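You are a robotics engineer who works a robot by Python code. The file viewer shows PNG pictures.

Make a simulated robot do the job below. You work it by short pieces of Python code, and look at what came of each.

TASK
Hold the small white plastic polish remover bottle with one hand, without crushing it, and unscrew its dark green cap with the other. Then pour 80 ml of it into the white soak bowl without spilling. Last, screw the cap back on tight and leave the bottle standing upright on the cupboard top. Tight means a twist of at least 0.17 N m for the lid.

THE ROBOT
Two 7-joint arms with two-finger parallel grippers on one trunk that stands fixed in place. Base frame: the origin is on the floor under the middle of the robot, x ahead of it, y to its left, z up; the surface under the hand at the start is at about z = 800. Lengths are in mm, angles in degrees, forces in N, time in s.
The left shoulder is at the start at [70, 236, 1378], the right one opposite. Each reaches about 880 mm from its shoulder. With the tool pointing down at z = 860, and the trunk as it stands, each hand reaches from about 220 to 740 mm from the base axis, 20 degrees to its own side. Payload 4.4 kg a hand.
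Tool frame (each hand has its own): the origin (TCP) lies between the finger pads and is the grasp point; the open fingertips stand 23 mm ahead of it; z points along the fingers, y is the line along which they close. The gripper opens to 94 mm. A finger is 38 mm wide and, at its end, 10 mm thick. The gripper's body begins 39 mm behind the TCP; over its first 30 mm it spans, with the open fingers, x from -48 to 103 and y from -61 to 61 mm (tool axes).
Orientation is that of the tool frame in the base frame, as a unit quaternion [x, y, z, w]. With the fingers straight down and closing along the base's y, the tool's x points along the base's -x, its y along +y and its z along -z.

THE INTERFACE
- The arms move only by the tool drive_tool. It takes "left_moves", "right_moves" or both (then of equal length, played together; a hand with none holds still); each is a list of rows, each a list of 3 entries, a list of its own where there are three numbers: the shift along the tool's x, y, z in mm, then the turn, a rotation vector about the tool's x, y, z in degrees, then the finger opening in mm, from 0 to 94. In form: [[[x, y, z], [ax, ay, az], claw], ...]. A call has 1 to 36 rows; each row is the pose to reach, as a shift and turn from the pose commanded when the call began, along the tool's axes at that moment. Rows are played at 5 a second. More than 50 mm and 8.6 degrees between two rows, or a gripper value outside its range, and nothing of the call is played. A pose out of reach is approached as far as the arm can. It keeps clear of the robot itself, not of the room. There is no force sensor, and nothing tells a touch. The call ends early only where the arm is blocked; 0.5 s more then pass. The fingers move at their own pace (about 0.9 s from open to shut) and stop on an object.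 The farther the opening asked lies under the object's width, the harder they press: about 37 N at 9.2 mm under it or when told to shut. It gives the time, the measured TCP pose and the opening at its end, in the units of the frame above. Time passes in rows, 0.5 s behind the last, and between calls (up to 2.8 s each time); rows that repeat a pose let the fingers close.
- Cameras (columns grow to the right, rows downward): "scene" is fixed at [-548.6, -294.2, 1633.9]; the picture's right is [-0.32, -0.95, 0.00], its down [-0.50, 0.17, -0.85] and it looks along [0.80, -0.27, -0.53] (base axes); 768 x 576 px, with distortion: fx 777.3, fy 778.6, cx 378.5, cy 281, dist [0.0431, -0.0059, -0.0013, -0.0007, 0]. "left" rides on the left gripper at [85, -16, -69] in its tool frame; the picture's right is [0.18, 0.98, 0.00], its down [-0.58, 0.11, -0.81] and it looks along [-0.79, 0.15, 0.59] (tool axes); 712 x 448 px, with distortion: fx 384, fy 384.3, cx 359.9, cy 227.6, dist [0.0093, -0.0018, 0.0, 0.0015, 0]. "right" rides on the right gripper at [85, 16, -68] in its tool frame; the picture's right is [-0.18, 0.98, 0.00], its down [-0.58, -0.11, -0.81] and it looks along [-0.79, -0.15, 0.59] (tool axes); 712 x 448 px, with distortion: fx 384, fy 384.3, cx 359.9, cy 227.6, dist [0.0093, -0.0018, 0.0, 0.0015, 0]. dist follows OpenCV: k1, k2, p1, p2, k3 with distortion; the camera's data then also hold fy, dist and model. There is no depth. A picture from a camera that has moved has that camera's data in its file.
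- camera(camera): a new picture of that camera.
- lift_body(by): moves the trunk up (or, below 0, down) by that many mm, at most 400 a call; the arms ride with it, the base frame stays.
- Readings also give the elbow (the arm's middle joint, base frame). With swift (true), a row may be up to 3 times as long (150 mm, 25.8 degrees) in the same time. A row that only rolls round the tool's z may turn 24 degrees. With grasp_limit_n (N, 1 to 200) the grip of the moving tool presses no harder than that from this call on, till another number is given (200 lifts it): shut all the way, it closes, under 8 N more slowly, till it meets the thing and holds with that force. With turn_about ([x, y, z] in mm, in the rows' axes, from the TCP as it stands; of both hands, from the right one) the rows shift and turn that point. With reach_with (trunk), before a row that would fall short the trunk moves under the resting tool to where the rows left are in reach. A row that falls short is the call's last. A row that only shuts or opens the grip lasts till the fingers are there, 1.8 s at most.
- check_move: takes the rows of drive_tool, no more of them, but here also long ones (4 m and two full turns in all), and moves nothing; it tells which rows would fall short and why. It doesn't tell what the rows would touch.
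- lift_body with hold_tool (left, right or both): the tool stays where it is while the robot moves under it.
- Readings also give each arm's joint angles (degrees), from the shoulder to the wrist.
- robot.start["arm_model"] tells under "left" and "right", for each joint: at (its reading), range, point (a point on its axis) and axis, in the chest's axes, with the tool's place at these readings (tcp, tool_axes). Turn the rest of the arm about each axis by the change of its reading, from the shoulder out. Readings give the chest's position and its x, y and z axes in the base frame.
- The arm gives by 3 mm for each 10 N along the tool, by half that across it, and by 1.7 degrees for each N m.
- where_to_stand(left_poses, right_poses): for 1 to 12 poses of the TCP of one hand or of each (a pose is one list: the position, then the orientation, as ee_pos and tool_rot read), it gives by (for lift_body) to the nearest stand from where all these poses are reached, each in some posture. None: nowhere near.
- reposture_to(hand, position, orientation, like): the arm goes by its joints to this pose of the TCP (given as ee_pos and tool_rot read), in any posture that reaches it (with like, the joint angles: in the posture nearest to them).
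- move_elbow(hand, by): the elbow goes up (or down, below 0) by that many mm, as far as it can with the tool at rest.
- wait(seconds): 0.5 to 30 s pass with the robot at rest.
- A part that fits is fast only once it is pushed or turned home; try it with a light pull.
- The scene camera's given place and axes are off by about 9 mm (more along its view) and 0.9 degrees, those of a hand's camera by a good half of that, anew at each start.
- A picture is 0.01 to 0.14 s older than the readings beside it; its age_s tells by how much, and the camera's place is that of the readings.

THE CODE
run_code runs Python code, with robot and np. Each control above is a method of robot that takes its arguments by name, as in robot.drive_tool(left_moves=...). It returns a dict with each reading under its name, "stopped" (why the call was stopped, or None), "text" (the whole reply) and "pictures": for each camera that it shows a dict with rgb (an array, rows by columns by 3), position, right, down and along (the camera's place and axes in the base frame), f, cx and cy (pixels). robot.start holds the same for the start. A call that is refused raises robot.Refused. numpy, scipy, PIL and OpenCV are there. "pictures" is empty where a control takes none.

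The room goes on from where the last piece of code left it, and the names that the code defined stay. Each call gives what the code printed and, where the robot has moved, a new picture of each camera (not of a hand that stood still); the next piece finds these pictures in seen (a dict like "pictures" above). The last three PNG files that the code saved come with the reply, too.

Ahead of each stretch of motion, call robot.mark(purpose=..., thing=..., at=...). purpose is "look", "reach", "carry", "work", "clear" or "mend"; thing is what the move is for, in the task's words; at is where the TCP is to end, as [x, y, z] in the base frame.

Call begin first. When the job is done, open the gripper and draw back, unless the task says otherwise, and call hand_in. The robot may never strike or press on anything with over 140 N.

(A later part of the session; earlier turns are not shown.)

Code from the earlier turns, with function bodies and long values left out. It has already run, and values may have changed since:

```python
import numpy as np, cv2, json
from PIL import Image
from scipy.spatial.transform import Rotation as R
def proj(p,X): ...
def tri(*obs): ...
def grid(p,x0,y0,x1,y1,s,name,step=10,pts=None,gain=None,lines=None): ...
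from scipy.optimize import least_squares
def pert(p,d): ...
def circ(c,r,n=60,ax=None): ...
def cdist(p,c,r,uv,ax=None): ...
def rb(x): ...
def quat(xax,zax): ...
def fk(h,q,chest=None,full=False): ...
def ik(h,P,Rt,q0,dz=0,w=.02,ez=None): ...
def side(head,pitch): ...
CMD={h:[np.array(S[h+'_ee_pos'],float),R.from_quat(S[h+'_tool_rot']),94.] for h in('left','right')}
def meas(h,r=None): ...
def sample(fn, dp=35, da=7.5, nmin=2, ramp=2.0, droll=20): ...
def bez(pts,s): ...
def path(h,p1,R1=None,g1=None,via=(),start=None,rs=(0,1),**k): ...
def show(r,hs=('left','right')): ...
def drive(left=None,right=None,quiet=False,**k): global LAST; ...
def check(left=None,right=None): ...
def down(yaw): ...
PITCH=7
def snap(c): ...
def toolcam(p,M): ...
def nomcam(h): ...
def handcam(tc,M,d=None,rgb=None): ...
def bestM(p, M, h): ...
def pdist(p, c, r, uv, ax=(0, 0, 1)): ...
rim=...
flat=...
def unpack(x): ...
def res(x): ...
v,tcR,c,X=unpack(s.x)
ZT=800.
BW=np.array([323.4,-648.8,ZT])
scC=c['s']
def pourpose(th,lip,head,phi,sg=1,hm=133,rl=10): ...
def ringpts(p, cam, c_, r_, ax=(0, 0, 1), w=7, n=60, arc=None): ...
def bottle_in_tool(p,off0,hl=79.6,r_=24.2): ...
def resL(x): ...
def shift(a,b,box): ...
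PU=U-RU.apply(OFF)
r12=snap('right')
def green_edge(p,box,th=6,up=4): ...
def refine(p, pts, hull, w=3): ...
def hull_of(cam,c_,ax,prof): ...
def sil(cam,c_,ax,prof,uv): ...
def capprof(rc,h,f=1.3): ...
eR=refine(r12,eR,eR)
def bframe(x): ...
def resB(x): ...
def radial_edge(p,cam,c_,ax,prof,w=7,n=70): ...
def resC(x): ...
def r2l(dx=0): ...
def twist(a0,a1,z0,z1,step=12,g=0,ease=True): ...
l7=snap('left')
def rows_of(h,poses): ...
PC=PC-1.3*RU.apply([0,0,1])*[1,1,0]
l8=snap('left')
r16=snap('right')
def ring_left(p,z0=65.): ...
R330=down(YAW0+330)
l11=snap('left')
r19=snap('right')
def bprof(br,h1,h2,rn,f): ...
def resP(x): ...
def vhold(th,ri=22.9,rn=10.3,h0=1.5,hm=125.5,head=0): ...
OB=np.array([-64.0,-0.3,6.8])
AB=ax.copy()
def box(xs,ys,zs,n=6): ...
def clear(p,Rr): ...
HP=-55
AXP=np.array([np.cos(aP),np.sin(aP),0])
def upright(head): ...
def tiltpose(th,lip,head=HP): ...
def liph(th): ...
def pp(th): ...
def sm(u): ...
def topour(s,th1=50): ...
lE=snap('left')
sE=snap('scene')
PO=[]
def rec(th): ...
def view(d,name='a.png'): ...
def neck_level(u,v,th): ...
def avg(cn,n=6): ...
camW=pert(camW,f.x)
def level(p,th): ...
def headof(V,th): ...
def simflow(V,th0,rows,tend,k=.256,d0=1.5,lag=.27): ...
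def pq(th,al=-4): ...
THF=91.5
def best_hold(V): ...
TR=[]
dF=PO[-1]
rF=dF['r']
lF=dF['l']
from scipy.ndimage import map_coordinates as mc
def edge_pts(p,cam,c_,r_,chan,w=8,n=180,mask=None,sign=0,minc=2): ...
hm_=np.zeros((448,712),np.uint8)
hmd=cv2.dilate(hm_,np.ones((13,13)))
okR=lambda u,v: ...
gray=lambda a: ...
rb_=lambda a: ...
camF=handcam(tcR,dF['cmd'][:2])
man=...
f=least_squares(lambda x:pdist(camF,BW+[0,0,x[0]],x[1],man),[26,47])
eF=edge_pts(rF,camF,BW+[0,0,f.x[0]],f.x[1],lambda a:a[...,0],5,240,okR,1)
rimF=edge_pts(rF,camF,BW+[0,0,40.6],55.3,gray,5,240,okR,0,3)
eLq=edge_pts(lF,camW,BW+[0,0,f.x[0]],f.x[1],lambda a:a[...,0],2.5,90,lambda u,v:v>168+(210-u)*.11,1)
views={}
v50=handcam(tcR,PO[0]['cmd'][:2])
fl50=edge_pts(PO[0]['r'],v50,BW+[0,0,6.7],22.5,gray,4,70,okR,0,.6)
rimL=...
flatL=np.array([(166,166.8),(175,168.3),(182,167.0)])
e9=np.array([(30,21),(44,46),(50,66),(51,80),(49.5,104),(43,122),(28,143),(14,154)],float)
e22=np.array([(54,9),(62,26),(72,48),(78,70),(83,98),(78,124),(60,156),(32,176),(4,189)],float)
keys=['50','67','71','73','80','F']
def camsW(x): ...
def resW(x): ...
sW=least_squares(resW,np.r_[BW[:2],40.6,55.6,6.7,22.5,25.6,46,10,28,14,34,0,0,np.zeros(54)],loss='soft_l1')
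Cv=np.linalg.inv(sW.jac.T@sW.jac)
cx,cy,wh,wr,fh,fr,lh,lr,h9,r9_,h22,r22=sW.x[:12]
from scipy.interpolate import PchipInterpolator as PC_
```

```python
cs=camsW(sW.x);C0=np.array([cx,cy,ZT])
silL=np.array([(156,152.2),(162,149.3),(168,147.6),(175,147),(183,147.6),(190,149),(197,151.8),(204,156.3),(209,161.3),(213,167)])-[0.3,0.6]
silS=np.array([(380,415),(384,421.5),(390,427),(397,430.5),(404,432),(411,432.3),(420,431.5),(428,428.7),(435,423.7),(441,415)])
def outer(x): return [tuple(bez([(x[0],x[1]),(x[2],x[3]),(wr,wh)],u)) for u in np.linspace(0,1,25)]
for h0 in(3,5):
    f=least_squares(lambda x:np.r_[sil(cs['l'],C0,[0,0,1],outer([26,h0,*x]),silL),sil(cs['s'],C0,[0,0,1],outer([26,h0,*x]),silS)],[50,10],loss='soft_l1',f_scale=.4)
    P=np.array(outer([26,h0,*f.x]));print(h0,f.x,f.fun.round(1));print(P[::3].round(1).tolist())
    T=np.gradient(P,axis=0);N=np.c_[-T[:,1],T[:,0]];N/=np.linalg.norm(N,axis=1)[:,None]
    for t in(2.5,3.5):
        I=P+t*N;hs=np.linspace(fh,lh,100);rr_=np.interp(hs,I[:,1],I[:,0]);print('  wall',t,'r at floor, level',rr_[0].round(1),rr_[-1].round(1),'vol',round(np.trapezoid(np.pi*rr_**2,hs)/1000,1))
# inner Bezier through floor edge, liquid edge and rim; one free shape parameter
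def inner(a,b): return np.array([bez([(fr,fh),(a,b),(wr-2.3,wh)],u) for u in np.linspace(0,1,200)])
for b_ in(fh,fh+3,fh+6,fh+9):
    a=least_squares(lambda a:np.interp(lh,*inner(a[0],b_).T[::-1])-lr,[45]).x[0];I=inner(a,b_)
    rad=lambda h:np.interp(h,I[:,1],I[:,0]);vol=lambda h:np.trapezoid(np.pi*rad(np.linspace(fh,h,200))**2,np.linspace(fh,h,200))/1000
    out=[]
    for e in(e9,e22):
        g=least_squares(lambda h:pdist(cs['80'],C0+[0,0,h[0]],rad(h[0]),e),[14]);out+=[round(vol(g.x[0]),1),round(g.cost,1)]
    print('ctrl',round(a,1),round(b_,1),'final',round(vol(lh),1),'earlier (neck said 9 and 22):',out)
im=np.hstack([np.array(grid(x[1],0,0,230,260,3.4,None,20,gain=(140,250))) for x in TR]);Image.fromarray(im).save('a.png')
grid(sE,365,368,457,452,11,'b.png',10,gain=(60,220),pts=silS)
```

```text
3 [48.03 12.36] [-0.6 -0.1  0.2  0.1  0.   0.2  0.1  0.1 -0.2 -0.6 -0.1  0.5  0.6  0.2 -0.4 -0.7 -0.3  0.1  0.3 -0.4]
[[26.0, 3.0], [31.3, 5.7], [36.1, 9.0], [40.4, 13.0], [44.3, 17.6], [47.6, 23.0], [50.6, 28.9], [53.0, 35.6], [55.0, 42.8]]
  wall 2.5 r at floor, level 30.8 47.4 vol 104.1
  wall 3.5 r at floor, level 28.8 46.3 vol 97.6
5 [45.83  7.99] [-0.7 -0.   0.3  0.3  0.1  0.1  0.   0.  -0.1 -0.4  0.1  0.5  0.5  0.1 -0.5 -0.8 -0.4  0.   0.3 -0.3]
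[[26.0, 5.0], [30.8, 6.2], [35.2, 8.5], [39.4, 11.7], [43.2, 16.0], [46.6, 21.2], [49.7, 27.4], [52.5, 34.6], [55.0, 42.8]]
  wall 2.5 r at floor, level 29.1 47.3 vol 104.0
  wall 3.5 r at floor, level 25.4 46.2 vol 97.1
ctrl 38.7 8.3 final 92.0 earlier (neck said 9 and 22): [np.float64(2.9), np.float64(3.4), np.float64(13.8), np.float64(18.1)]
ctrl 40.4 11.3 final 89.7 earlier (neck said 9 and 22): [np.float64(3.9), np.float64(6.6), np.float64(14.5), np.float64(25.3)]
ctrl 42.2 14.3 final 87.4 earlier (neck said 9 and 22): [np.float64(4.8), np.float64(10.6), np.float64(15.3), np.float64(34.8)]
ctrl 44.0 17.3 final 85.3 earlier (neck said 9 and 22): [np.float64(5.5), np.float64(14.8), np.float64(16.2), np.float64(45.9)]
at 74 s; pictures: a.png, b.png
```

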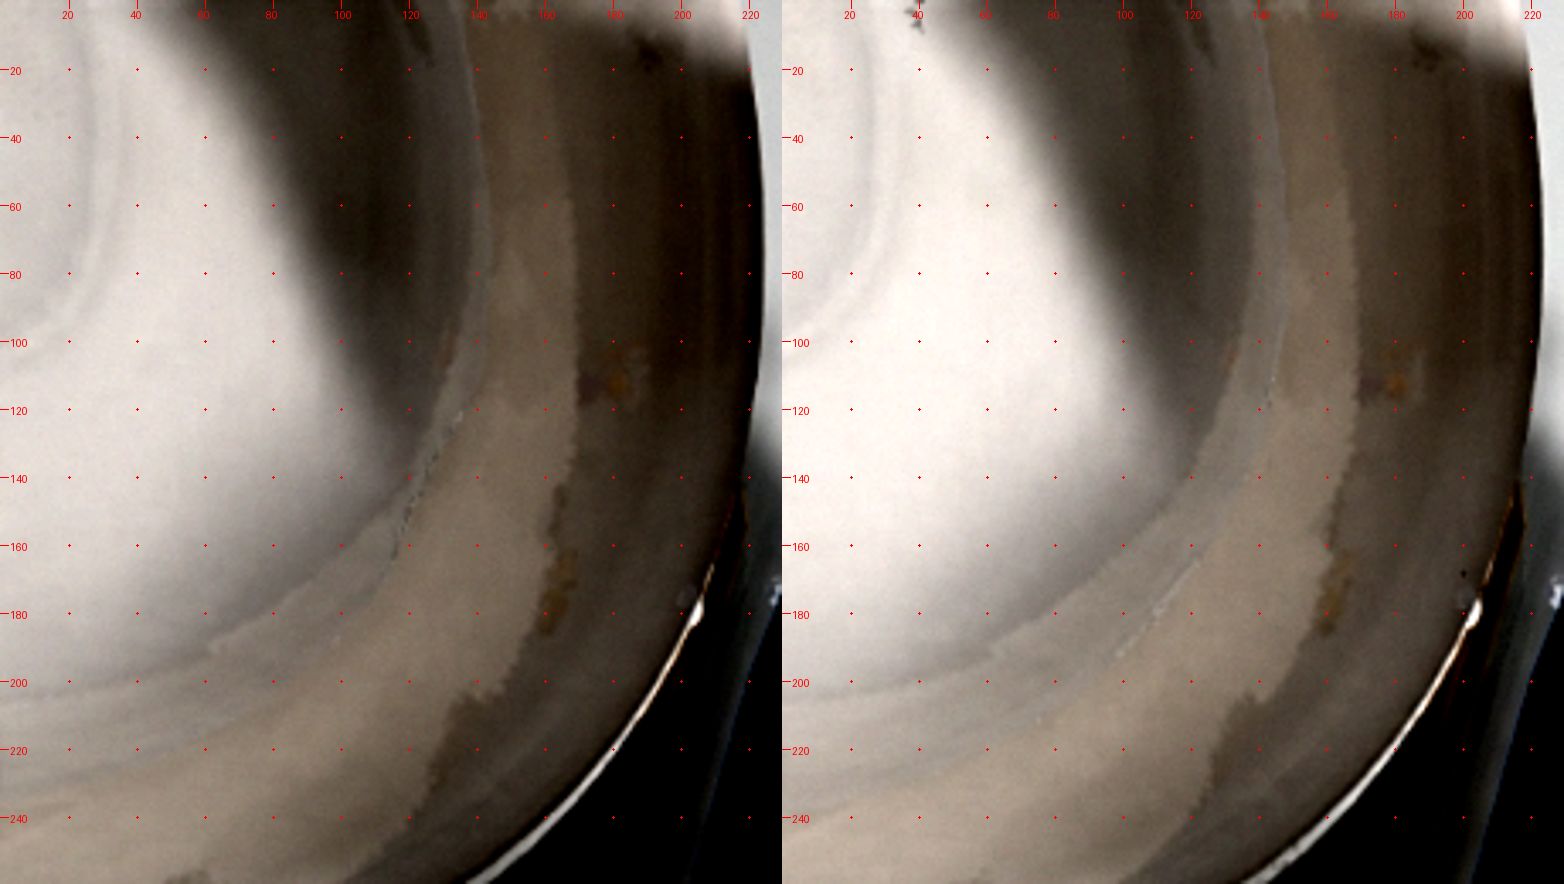

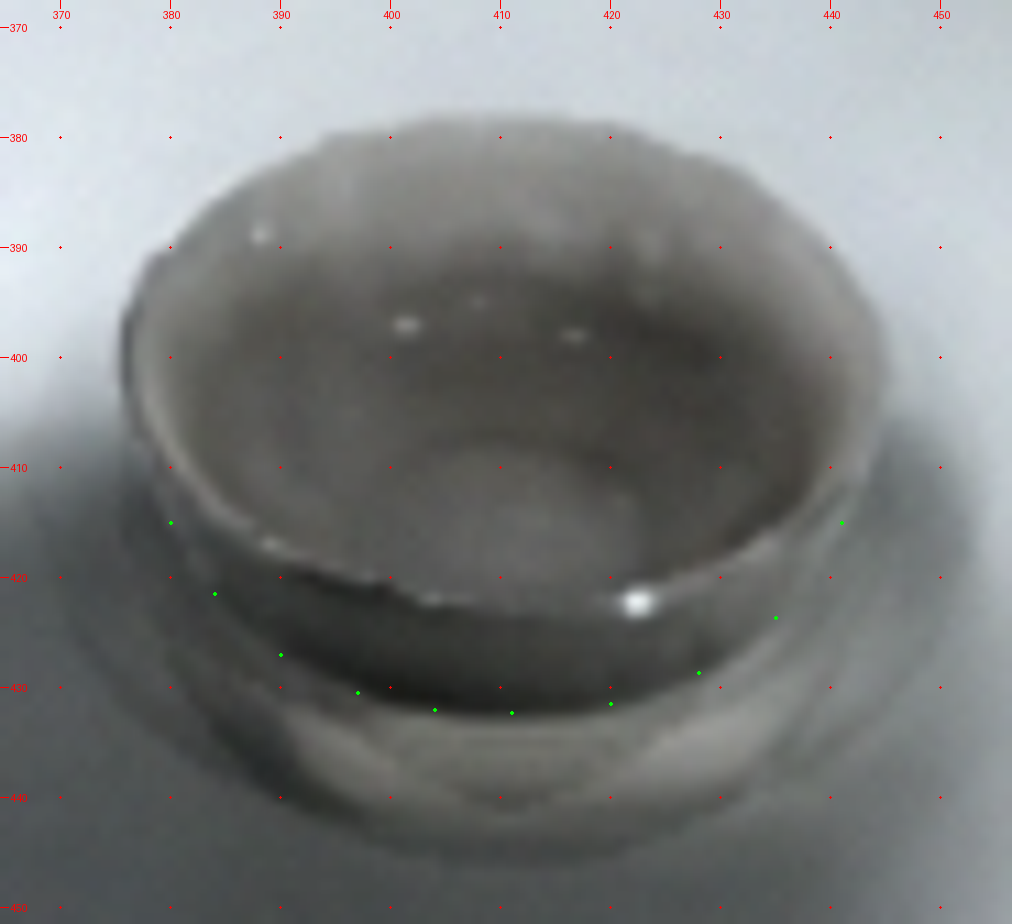

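```python
e71=np.array([(136,10),(141,40),(143.5,70),(135,122),(116,160),(97,189),(60,213)],float);e72=np.array([(141,10),(145,40),(147.3,70),(143,112),(120,166),(100,191),(75,212)],float)
M91=pq(THF)[:2];rim91=edge_pts(TR[1][1],handcam(tcR,M91),C0+[0,0,wh],wr,gray,6,200,okR,0,3)
g=least_squares(lambda x:np.r_[pdist(handcam(tcR,M91,x),C0+[0,0,wh],wr,rim91)/2,(x-sW.x[38:44])/[.6,.6,.6,.2,.2,.2]],np.zeros(6),loss='soft_l1');c91=handcam(tcR,M91,g.x);print(g.x,sW.x[14:50].reshape(6,6))
for b_ in(fh,fh+4,fh+9):
    a=least_squares(lambda a:np.interp(lh,*inner(a[0],b_).T[::-1])-lr,[45]).x[0];I=inner(a,b_);out=[]
    for e in(e71,e72):
        g=least_squares(lambda h:pdist(c91,C0+[0,0,h[0]],rad(h[0]),e),[24]);out+=[(round(g.x[0],1),round(vol(g.x[0]),1),round(g.cost,1))]
    print(round(b_,1),'final',round(vol(lh),1),'at 71.3 s, 72.0 s (neck said 75.6, 86.2):',out)
```

```text
[ 0.2   0.68 -0.33  0.05  0.07  0.12] [[ 0.29  0.43  1.38 -0.04  0.1   0.15]
 [-0.26 -0.73 -0.84  0.04 -0.06 -0.03]
 [-0.21  0.48 -0.09  0.03  0.04  0.03]
 [-0.04 -0.38 -0.44  0.23 -0.06  0.03]
 [ 0.31  0.49 -0.17  0.01  0.04  0.11]
 [-0.09 -0.38  0.39 -0.08  0.01 -0.05]]
8.3 final 92.0 at 71.3 s, 72.0 s (neck said 75.6, 86.2): [(np.float64(24.9), np.float64(72.8), np.float64(10.5)), (np.float64(26.0), np.float64(79.2), np.float64(12.4))]
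12.3 final 88.9 at 71.3 s, 72.0 s (neck said 75.6, 86.2): [(np.float64(25.0), np.float64(70.2), np.float64(11.2)), (np.float64(26.0), np.float64(76.4), np.float64(12.9))]
17.3 final 85.3 at 71.3 s, 72.0 s (neck said 75.6, 86.2): [(np.float64(25.1), np.float64(67.4), np.float64(12.4)), (np.float64(26.1), np.float64(73.3), np.float64(13.9))]
at 74 s; pictures: none, as the robot has not moved
```

```python
pcur=CMD['right'][0].copy()
def frompour(u):
    s_=1-u;p=bez([PU,PU+[-25,-170,0],pcur+[35,55,95],pcur],s_)
    hd=10+(HP-10)*np.clip(s_/.75,0,1);th=59*np.clip((s_-.5)/.5,0,1)**1.3
    R0=side(hd,PITCH);w=np.cross(R0.apply(AB),[0,0,1])*min(1,s_*3)
    return p,R.from_rotvec(-AXP*np.radians(th))*R.from_rotvec(w)*R0,0
PB=sample(frompour,dp=34,da=7,ramp=3)
print(len(PB),np.array([clear(p,Rr) for p,Rr,g in PB]).min(0),np.degrees((frompour(0)[1].inv()*CMD['right'][1]).magnitude()))
assert np.array([clear(p,Rr) for p,Rr,g in PB]).min()>7
robot.mark(purpose='carry',thing='polish remover bottle',at=PU.round(0).tolist())
r=drive(right=PB)
r20=snap('right');s20=snap('scene');l20=snap('left')
print('label shift since uncapping',shift(r19,r20,(385,245,440,280)),'mouth',shift(r19,r20,(260,2,340,35)))
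grid(s20,350,360,480,470,9,'a.png',10,gain=(60,220))
grid(l20,90,110,260,220,7,'b.png',10,gain=(60,250))
PLb=path('left',PC+[0,0,36],R330,0,da=6);check(left=PLb)
```

```text
22 [ 38.72   6.29 108.  ] 1.2858156928058688e-14
Traceback (most recent call last):
  File "code70", line 10, in <module>
    assert np.array([clear(p,Rr) for p,Rr,g in PB]).min()>7
           ^^^^^^^^^^^^^^^^^^^^^^^^^^^^^^^^^^^^^^^^^^^^^^^^
AssertionError
at 74 s; pictures: none, as the robot has not moved
```

```python
def frompour(u):
    s_=1-u;p=bez([PU,PU+[-25,-170,5],pcur+[15,25,115],pcur],s_)
    hd=10+(HP-10)*np.clip(s_/.72,0,1);th=59*np.clip((s_-.48)/.52,0,1)**1.15
    R0=side(hd,PITCH);w=np.cross(R0.apply(AB),[0,0,1])*min(1,s_*3)
    return p,R.from_rotvec(-AXP*np.radians(th))*R.from_rotvec(w)*R0,0
PB=sample(frompour,dp=34,da=7,ramp=3)
cl_=np.array([clear(p,Rr) for p,Rr,g in PB]);print(len(PB),cl_[:10,1],cl_.min(0),max(p[2] for p,_,_ in PB[-5:]))
assert cl_.min()>8
robot.mark(purpose='carry',thing='polish remover bottle',at=PU.round(0).tolist())
r=drive(right=PB)
r20=snap('right');s20=snap('scene');l20=snap('left')
print('label shift since uncapping',shift(r19,r20,(385,245,440,280)),'mouth',shift(r19,r20,(260,2,340,35)))
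grid(s20,350,360,480,470,9,'a.png',10,gain=(60,220))
grid(l20,90,110,260,220,7,'b.png',10,gain=(60,250))
PLb=path('left',PC+[0,0,36],R330,0,da=6);check(left=PLb)
```

```text
22 [ 7.73 16.74 30.48 26.16 33.33 40.98 47.07 54.   63.71 78.85] [ 39.96   7.73 107.57] 961.6920953157842
Traceback (most recent call last):
  File "code71", line 9, in <module>
    assert cl_.min()>8
           ^^^^^^^^^^^
AssertionError
at 74 s; pictures: none, as the robot has not moved
```

```python
robot.mark(purpose='carry',thing='polish remover bottle',at=PU.round(0).tolist())
r=drive(right=PB)
r20=snap('right');s20=snap('scene');l20=snap('left')
print('label shift since uncapping',shift(r19,r20,(385,245,440,280)),'mouth',shift(r19,r20,(260,2,340,35)))
grid(s20,350,360,480,470,9,'a.png',10,gain=(60,220))
grid(l20,90,110,260,220,7,'b.png',10,gain=(60,250))
PLb=path('left',PC+[0,0,36],R330,0,da=6);check(left=PLb)
```

```text
t 79.2 stopped None chest [29.3, 0.4, 1350.5]
right [ 478.9 -201.7  957.8] [0.746, 0.065, 0.66, -0.057] gap 45.6 q [38.0, 54.0, -92.7, 111.7, -53.0, -70.7, -60.3] elb [259.2, -508.8, 1174.9]
   err pos [ 0.87 -1.35  0.29] rot(tool) [-0.08 -0.   -0.03]
label shift since uncapping (array([0.01, 0.07]), 0.949) mouth (array([ 3.77, -0.29]), 0.894)
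every row is in reach
at 79 s; pictures: scene, right, a.png, b.png
```

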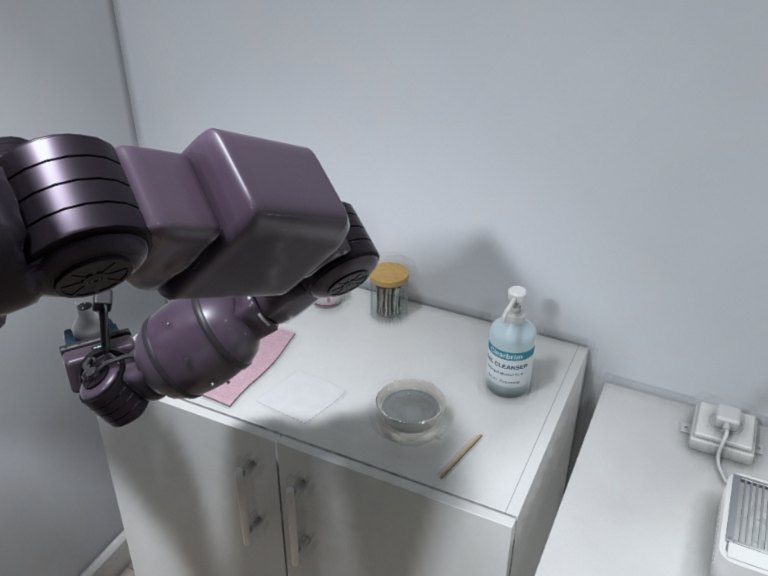

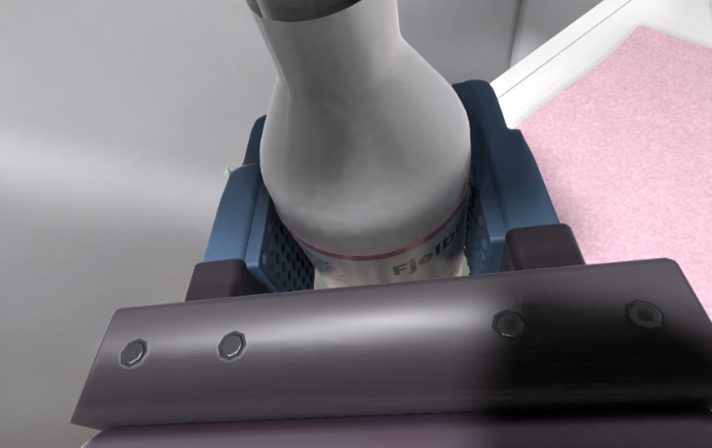

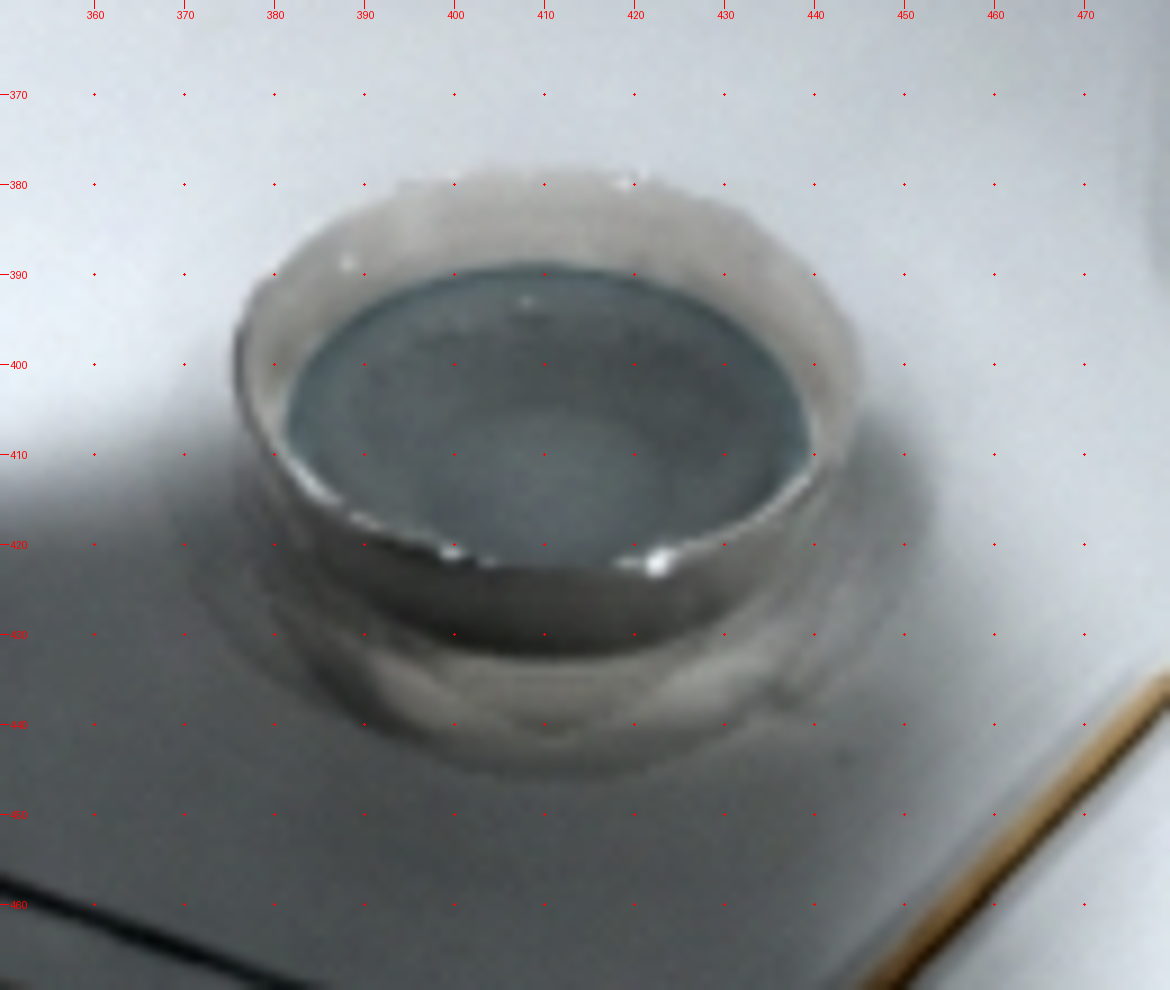

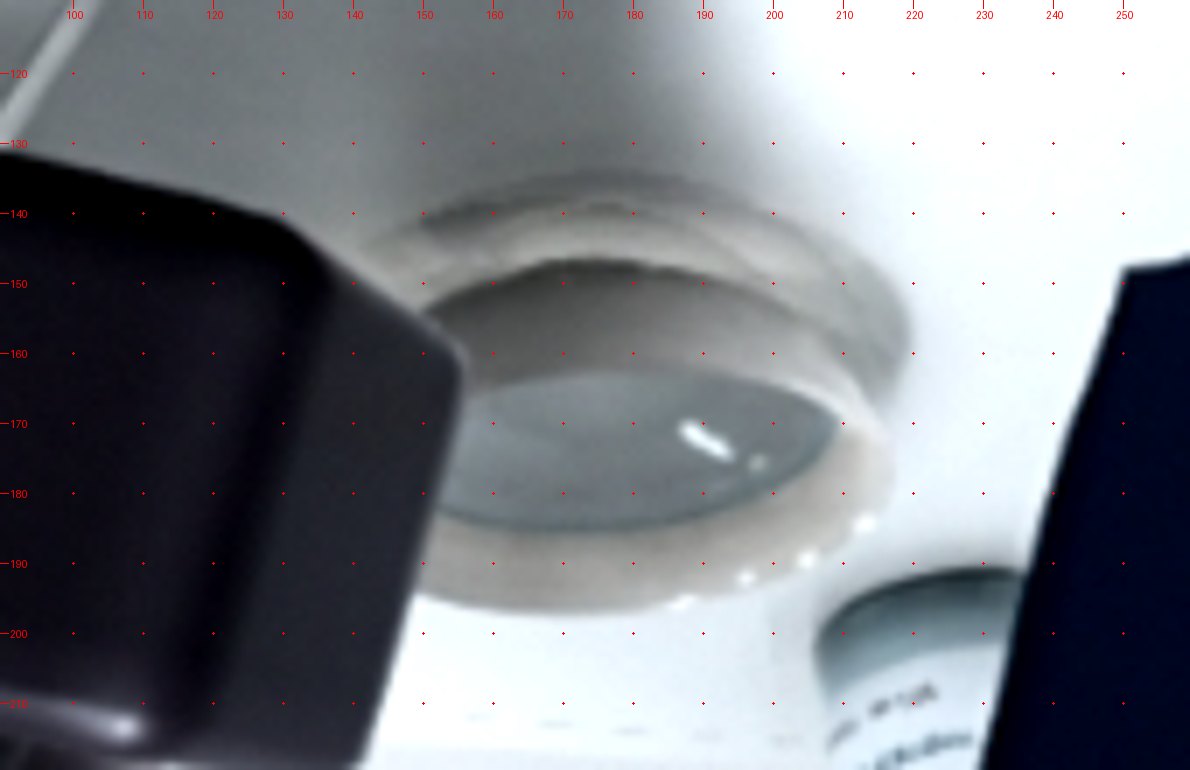

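```python
robot.mark(purpose='carry',thing='dark green cap',at=(PC+[0,0,3]).round(0).tolist())
r=drive(left=path('left',PC+[0,0,42],R330,0,da=6))
l21=snap('left');r21=snap('right')
print('vs. just after uncapping: mouth',shift(l11,l21,(315,45,390,110)),'right hand',shift(l11,l21,(165,35,215,100)),'cap',shift(l11,l21,(320,190,385,230)))
im=np.hstack([np.array(grid(x,280,0,430,230,5,None,10)) for x in(l11,l21)]);Image.fromarray(im).save('a.png')
print([x for x in r['text'].split('\n') if 'allow' in x])
```

```text
t 81.1 stopped None chest [29.3, 0.3, 1350.7]
left [ 477.7 -201.4 1082.1] [0.755, 0.656, 0.0, 0.001] gap 26.3 q [70.9, -0.2, -65.6, 74.1, -115.3, 95.0, 164.5] elb [403.6, 136.9, 1227.1]
   err pos [-0.22  0.55  0.6 ] rot(tool) [-0.09 -0.08  0.03]
vs. just after uncapping: mouth (array([ 0.37, -0.43]), 0.926) right hand (array([-0.92, -0.54]), 0.995) cap (array([-0.28, -0.06]), 0.999)
["left joints allow a turn about the tool's z of: [340.0, 0.0]"]
at 81 s; pictures: scene, left, a.png
```

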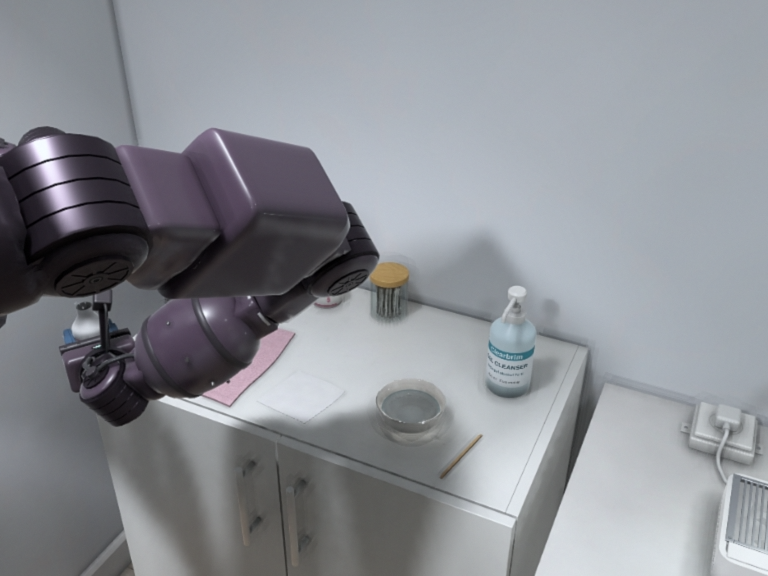

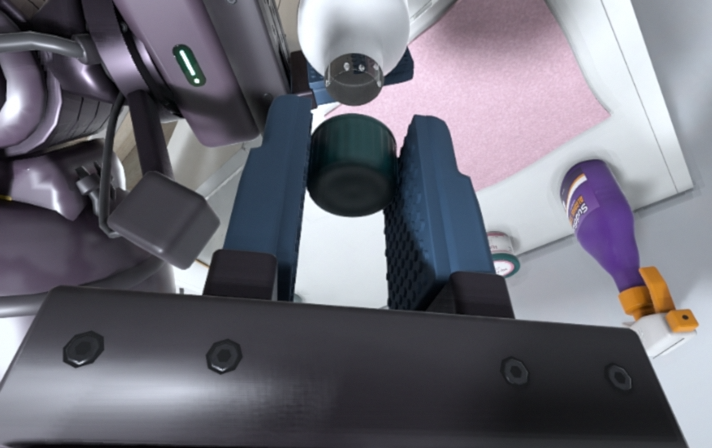

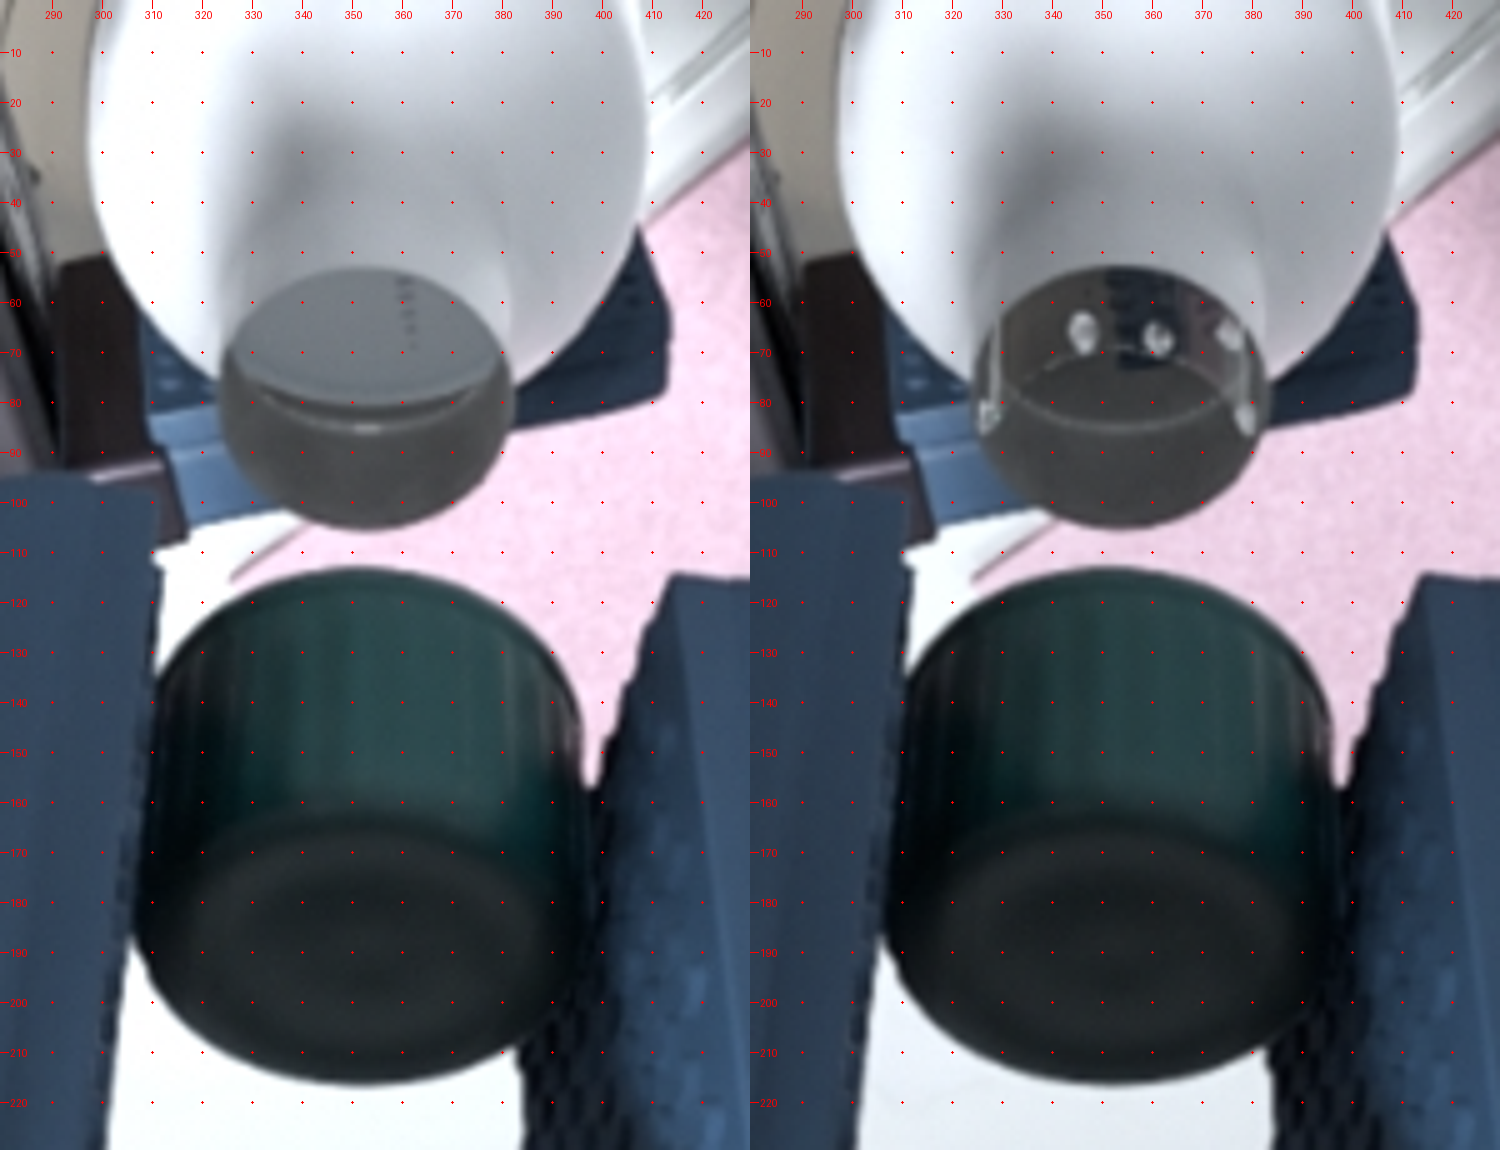

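```python
D=path('left',PC+[0,0,1.5],R330,0,dp=12)
robot.mark(purpose='work',thing='dark green cap',at=(PC+[0,0,-1]).round(0).tolist())
T=twist(330,180,1.5,0.3,step=16)
check(left=D+T+twist(180,-6,.3,-1.2,step=16))
r=drive(left=D+T);show(r,['right'])
l22=snap('left');r22=snap('right')
print('vs unscrewing at the same angle: right hand',shift(l8,l22,(480,20,560,110)),'cap',shift(l8,l22,(320,190,385,230)),'label',shift(r16,r22,(385,245,440,280)),'bg',shift(r20,r22,(590,5,690,70)))
im=np.hstack([np.array(grid(x,250,0,460,240,3.8,None,20,gain=(0,230))) for x in(l8,l22)]);Image.fromarray(im).save('b.png')
im=np.hstack([np.array(grid(x,170,0,600,300,1.85,None,20)) for x in(r16,r22)]);Image.fromarray(im).save('a.png')
```

```text
every row is in reach
t 84.8 stopped None chest [29.3, 0.4, 1350.6]
left [ 477.2 -201.6 1040.8] [0.828, -0.561, -0.001, 0.0] gap 26.3 q [80.0, 1.8, -83.0, 71.2, -100.7, 78.8, 16.9] elb [419.5, 130.2, 1275.3]
   err pos [-0.72  0.35  1.  ] rot(tool) [-0.06 -0.09  0.24]
t 84.8 stopped None chest [29.3, 0.4, 1350.6]
right [ 479.  -202.   957.3] [0.746, 0.065, 0.66, -0.058] gap 45.4 q [38.7, 54.0, -93.6, 111.7, -52.7, -71.2, -59.7] elb [260.7, -508.7, 1175.5]
   err pos [ 0.97 -1.65 -0.21] rot(tool) [0.   0.   0.04]
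vs unscrewing at the same angle: right hand (array([0.13, 4.51]), 0.992) cap (array([-0.69, -0.18]), 0.991) label (array([0.02, 0.65]), 0.988) bg (array([ 3.45, -1.46]), 0.963)
at 85 s; pictures: scene, left, b.png, a.png
```

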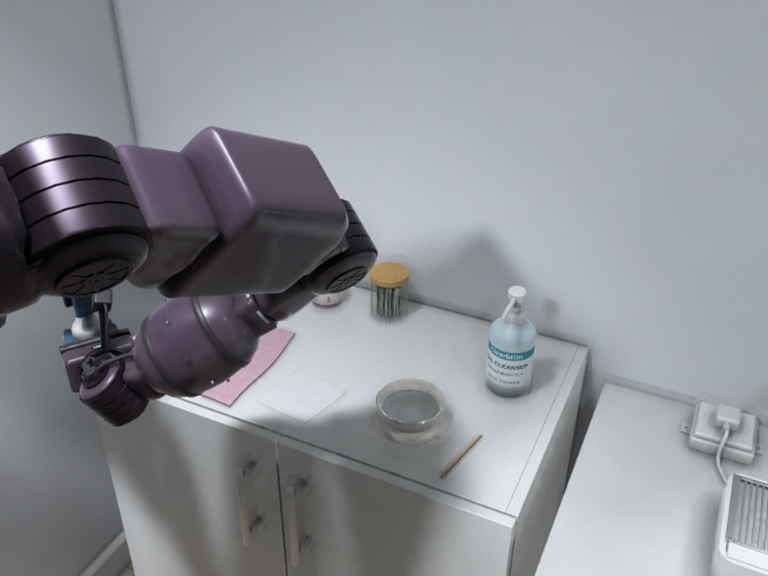

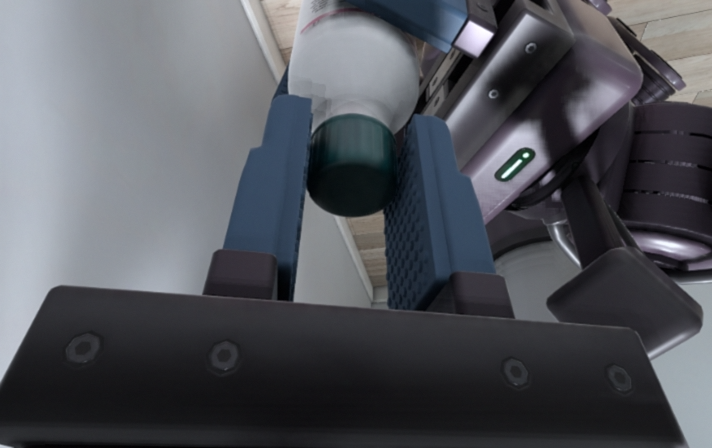

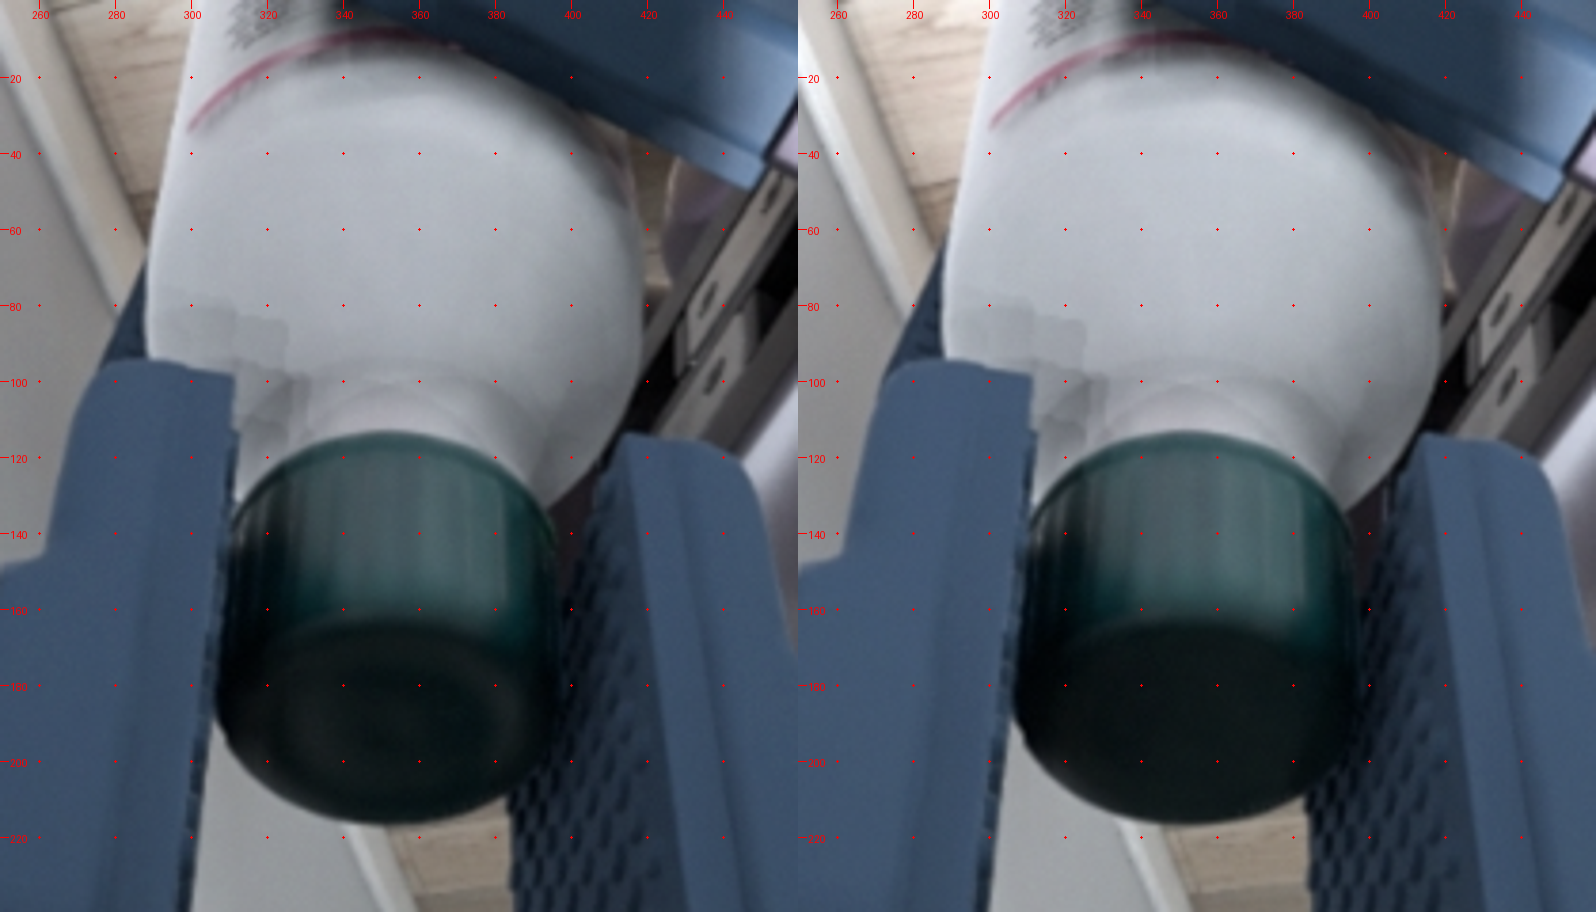

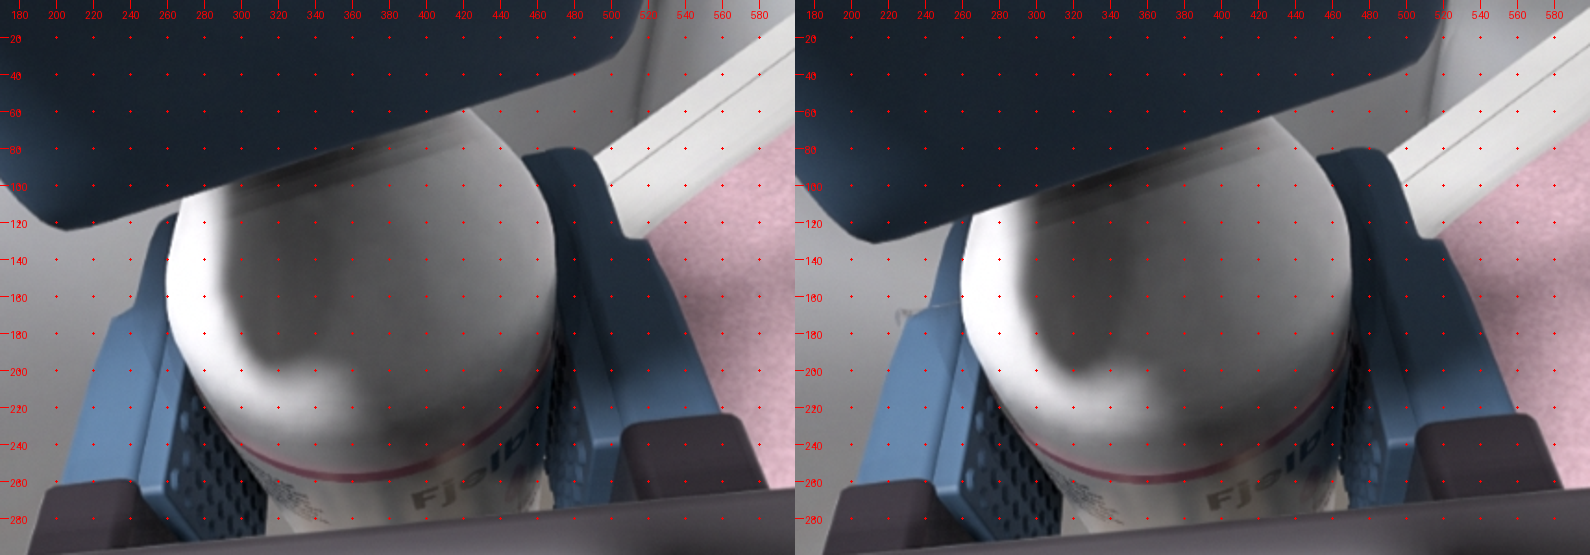

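```python
def Fpos(p):
    g=cv2.cvtColor(p['rgb'],cv2.COLOR_RGB2GRAY).astype(np.float32);g=g-cv2.GaussianBlur(g,(0,0),4)
    t=cv2.cvtColor(r20['rgb'],cv2.COLOR_RGB2GRAY).astype(np.float32);t=(t-cv2.GaussianBlur(t,(0,0),4))[256:279,388:430]
    m=cv2.matchTemplate(g[235:290,300:470],t,cv2.TM_CCOEFF_NORMED);_,mx,_,loc=cv2.minMaxLoc(m);return loc[0]+300-388,loc[1]+235-256,round(mx,2)
r=drive(left=twist(180,50,.3,-.7,step=16));show(r,['right'])
l23=snap('left');r23=snap('right');print('label',Fpos(r23),'bg',shift(r20,r23,(590,5,690,70)),ring_left(l23),ring_left(l7))
im=np.hstack([np.array(grid(x,250,0,460,240,3.8,None,20,gain=(0,230))) for x in(l7,l23)]);Image.fromarray(im).save('b.png')
im=np.hstack([np.array(grid(x,170,0,600,300,1.85,None,20)) for x in(r22,r23)]);Image.fromarray(im).save('a.png')
```

```text
t 87.3 stopped None chest [27.9, -0.8, 1351.5]
left [ 477.4 -200.8 1039. ] [0.149, 0.989, 0.001, -0.001] gap 26.8 q [83.5, 2.0, -87.6, 71.0, -95.9, 74.8, -111.5] elb [418.5, 126.6, 1295.6]
   err pos [-0.52  1.15  0.2 ] rot(tool) [-0.1   0.13 -0.86]
t 87.3 stopped None chest [27.9, -0.8, 1351.5]
right [ 478.8 -202.   957.7] [0.747, 0.06, 0.66, -0.053] gap 46.0 q [38.5, 53.7, -93.4, 111.6, -52.4, -71.9, -60.0] elb [259.9, -507.4, 1173.6]
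   err pos [ 0.77 -1.65  0.19] rot(tool) [-0.81 -0.08  0.1 ]
label (-11, 2, 0.73) bg (array([-3.15, -0.97]), 0.96) (array([-0.01,  0.01, 65.74]), 80) (array([-0.02, -0.62, 65.36]), 80)
at 87 s; pictures: scene, left, b.png, a.png
```

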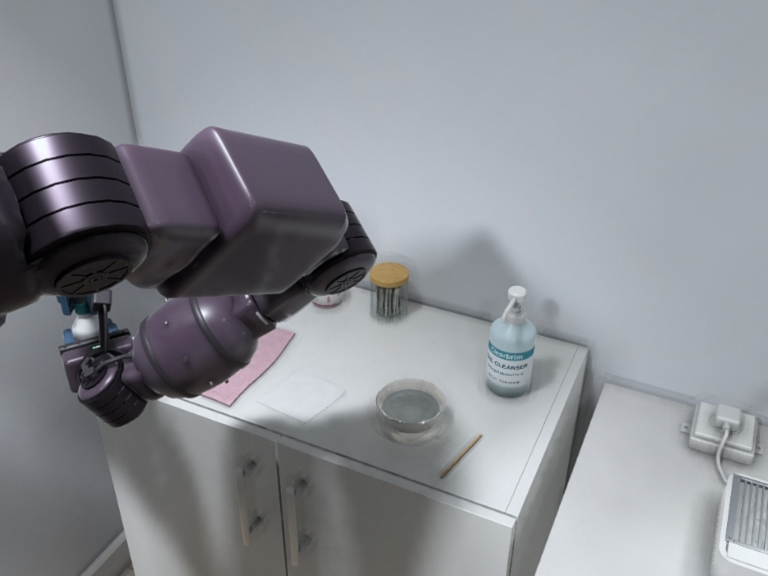

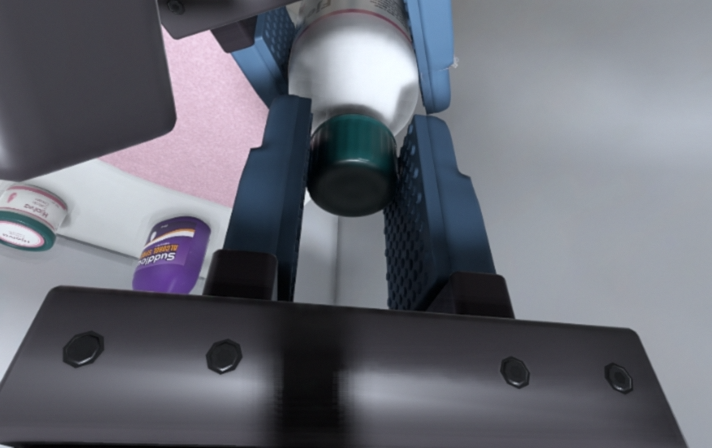

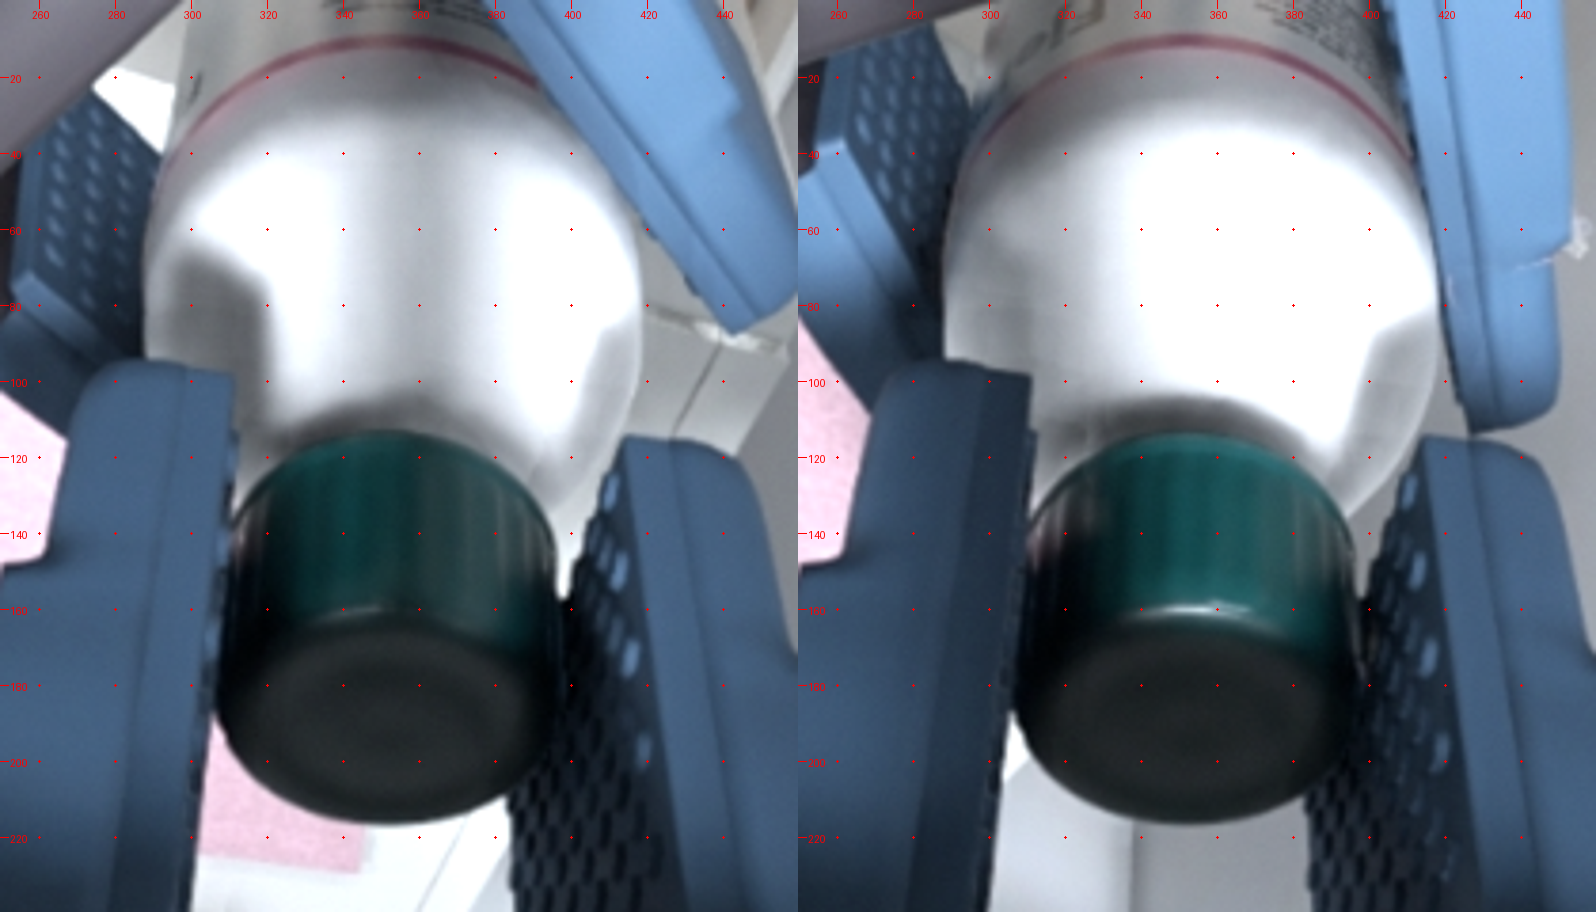

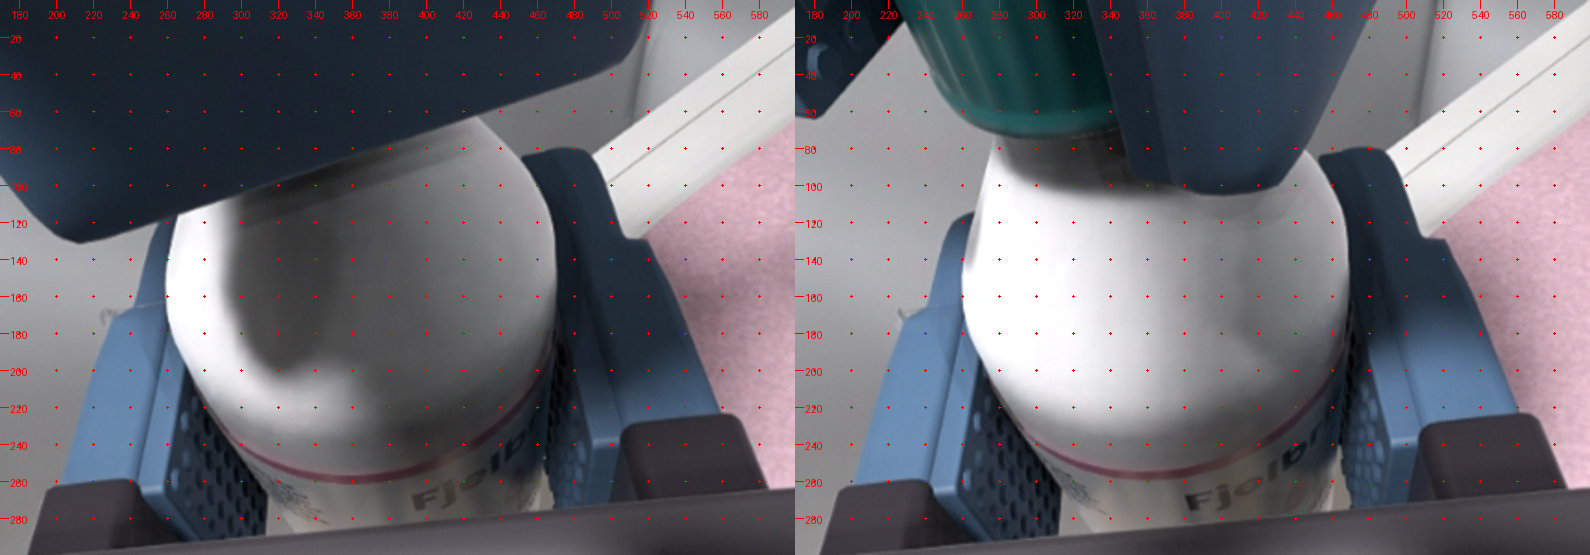

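```python
pl,Rl,_=CMD['left'];PZ=pl+[5,35,85]
robot.mark(purpose='clear',thing='dark green cap',at=PZ.round(0).tolist())
up=path('left',PZ,Rl,46,via=[pl+[0,0,55]],start=(pl,Rl,46),dp=22)
r=drive(left=[(pl,Rl,46)]+up);show(r,['right'])
r24=snap('right');l24=snap('left')
e24=green_edge(r24,(200,0,440,95));e24=refine(r24,e24,e24)
def capfit(p,e):
    uv=bottle_in_tool(p,OB,r_=23.5)[2]
    def f(x):
        o_,ax_=bframe(np.r_[x[:3],-.65,.2]);return np.r_[sil(tcR,o_+ax_*x[3],ax_,capprof(13.15,18),e)/1.5,pdist(tcR,o_+ax_*79.7,23.5,uv,ax_)]
    g=least_squares(f,[*OB,117],loss='soft_l1');return g.x,round(g.cost,1)
print('at first',capfit(r12,eR),'now',capfit(r24,e24))
im=np.hstack([np.array(grid(x,170,0,600,300,1.85,None,20)) for x in(r12,r24)]);Image.fromarray(im).save('a.png')
```

```text
t 89.7 stopped None chest [28.1, -0.6, 1351.4]
left [ 484.2 -167.5 1124.2] [0.159, 0.987, 0.0, 0.0] gap 45.4 q [88.7, 11.1, -82.9, 82.2, -91.5, 79.8, -110.2] elb [441.9, 170.5, 1349.1]
   err pos [ 1.28 -0.55  0.4 ] rot(tool) [0.  0.  0.3]
t 89.7 stopped None chest [28.1, -0.6, 1351.4]
right [ 478.5 -201.9  957.3] [0.746, 0.067, 0.66, -0.059] gap 45.8 q [38.7, 54.0, -93.8, 111.5, -53.3, -70.9, -59.4] elb [259.0, -505.5, 1173.5]
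   err pos [ 0.47 -1.55 -0.21] rot(tool) [ 0.24 -0.   -0.05]
at first (array([-60.48,  -0.21,   6.92, 116.44]), np.float64(10.8)) now (array([-60.42,   0.01,   4.81, 116.04]), np.float64(30.9))
at 90 s; pictures: scene, left, a.png
```

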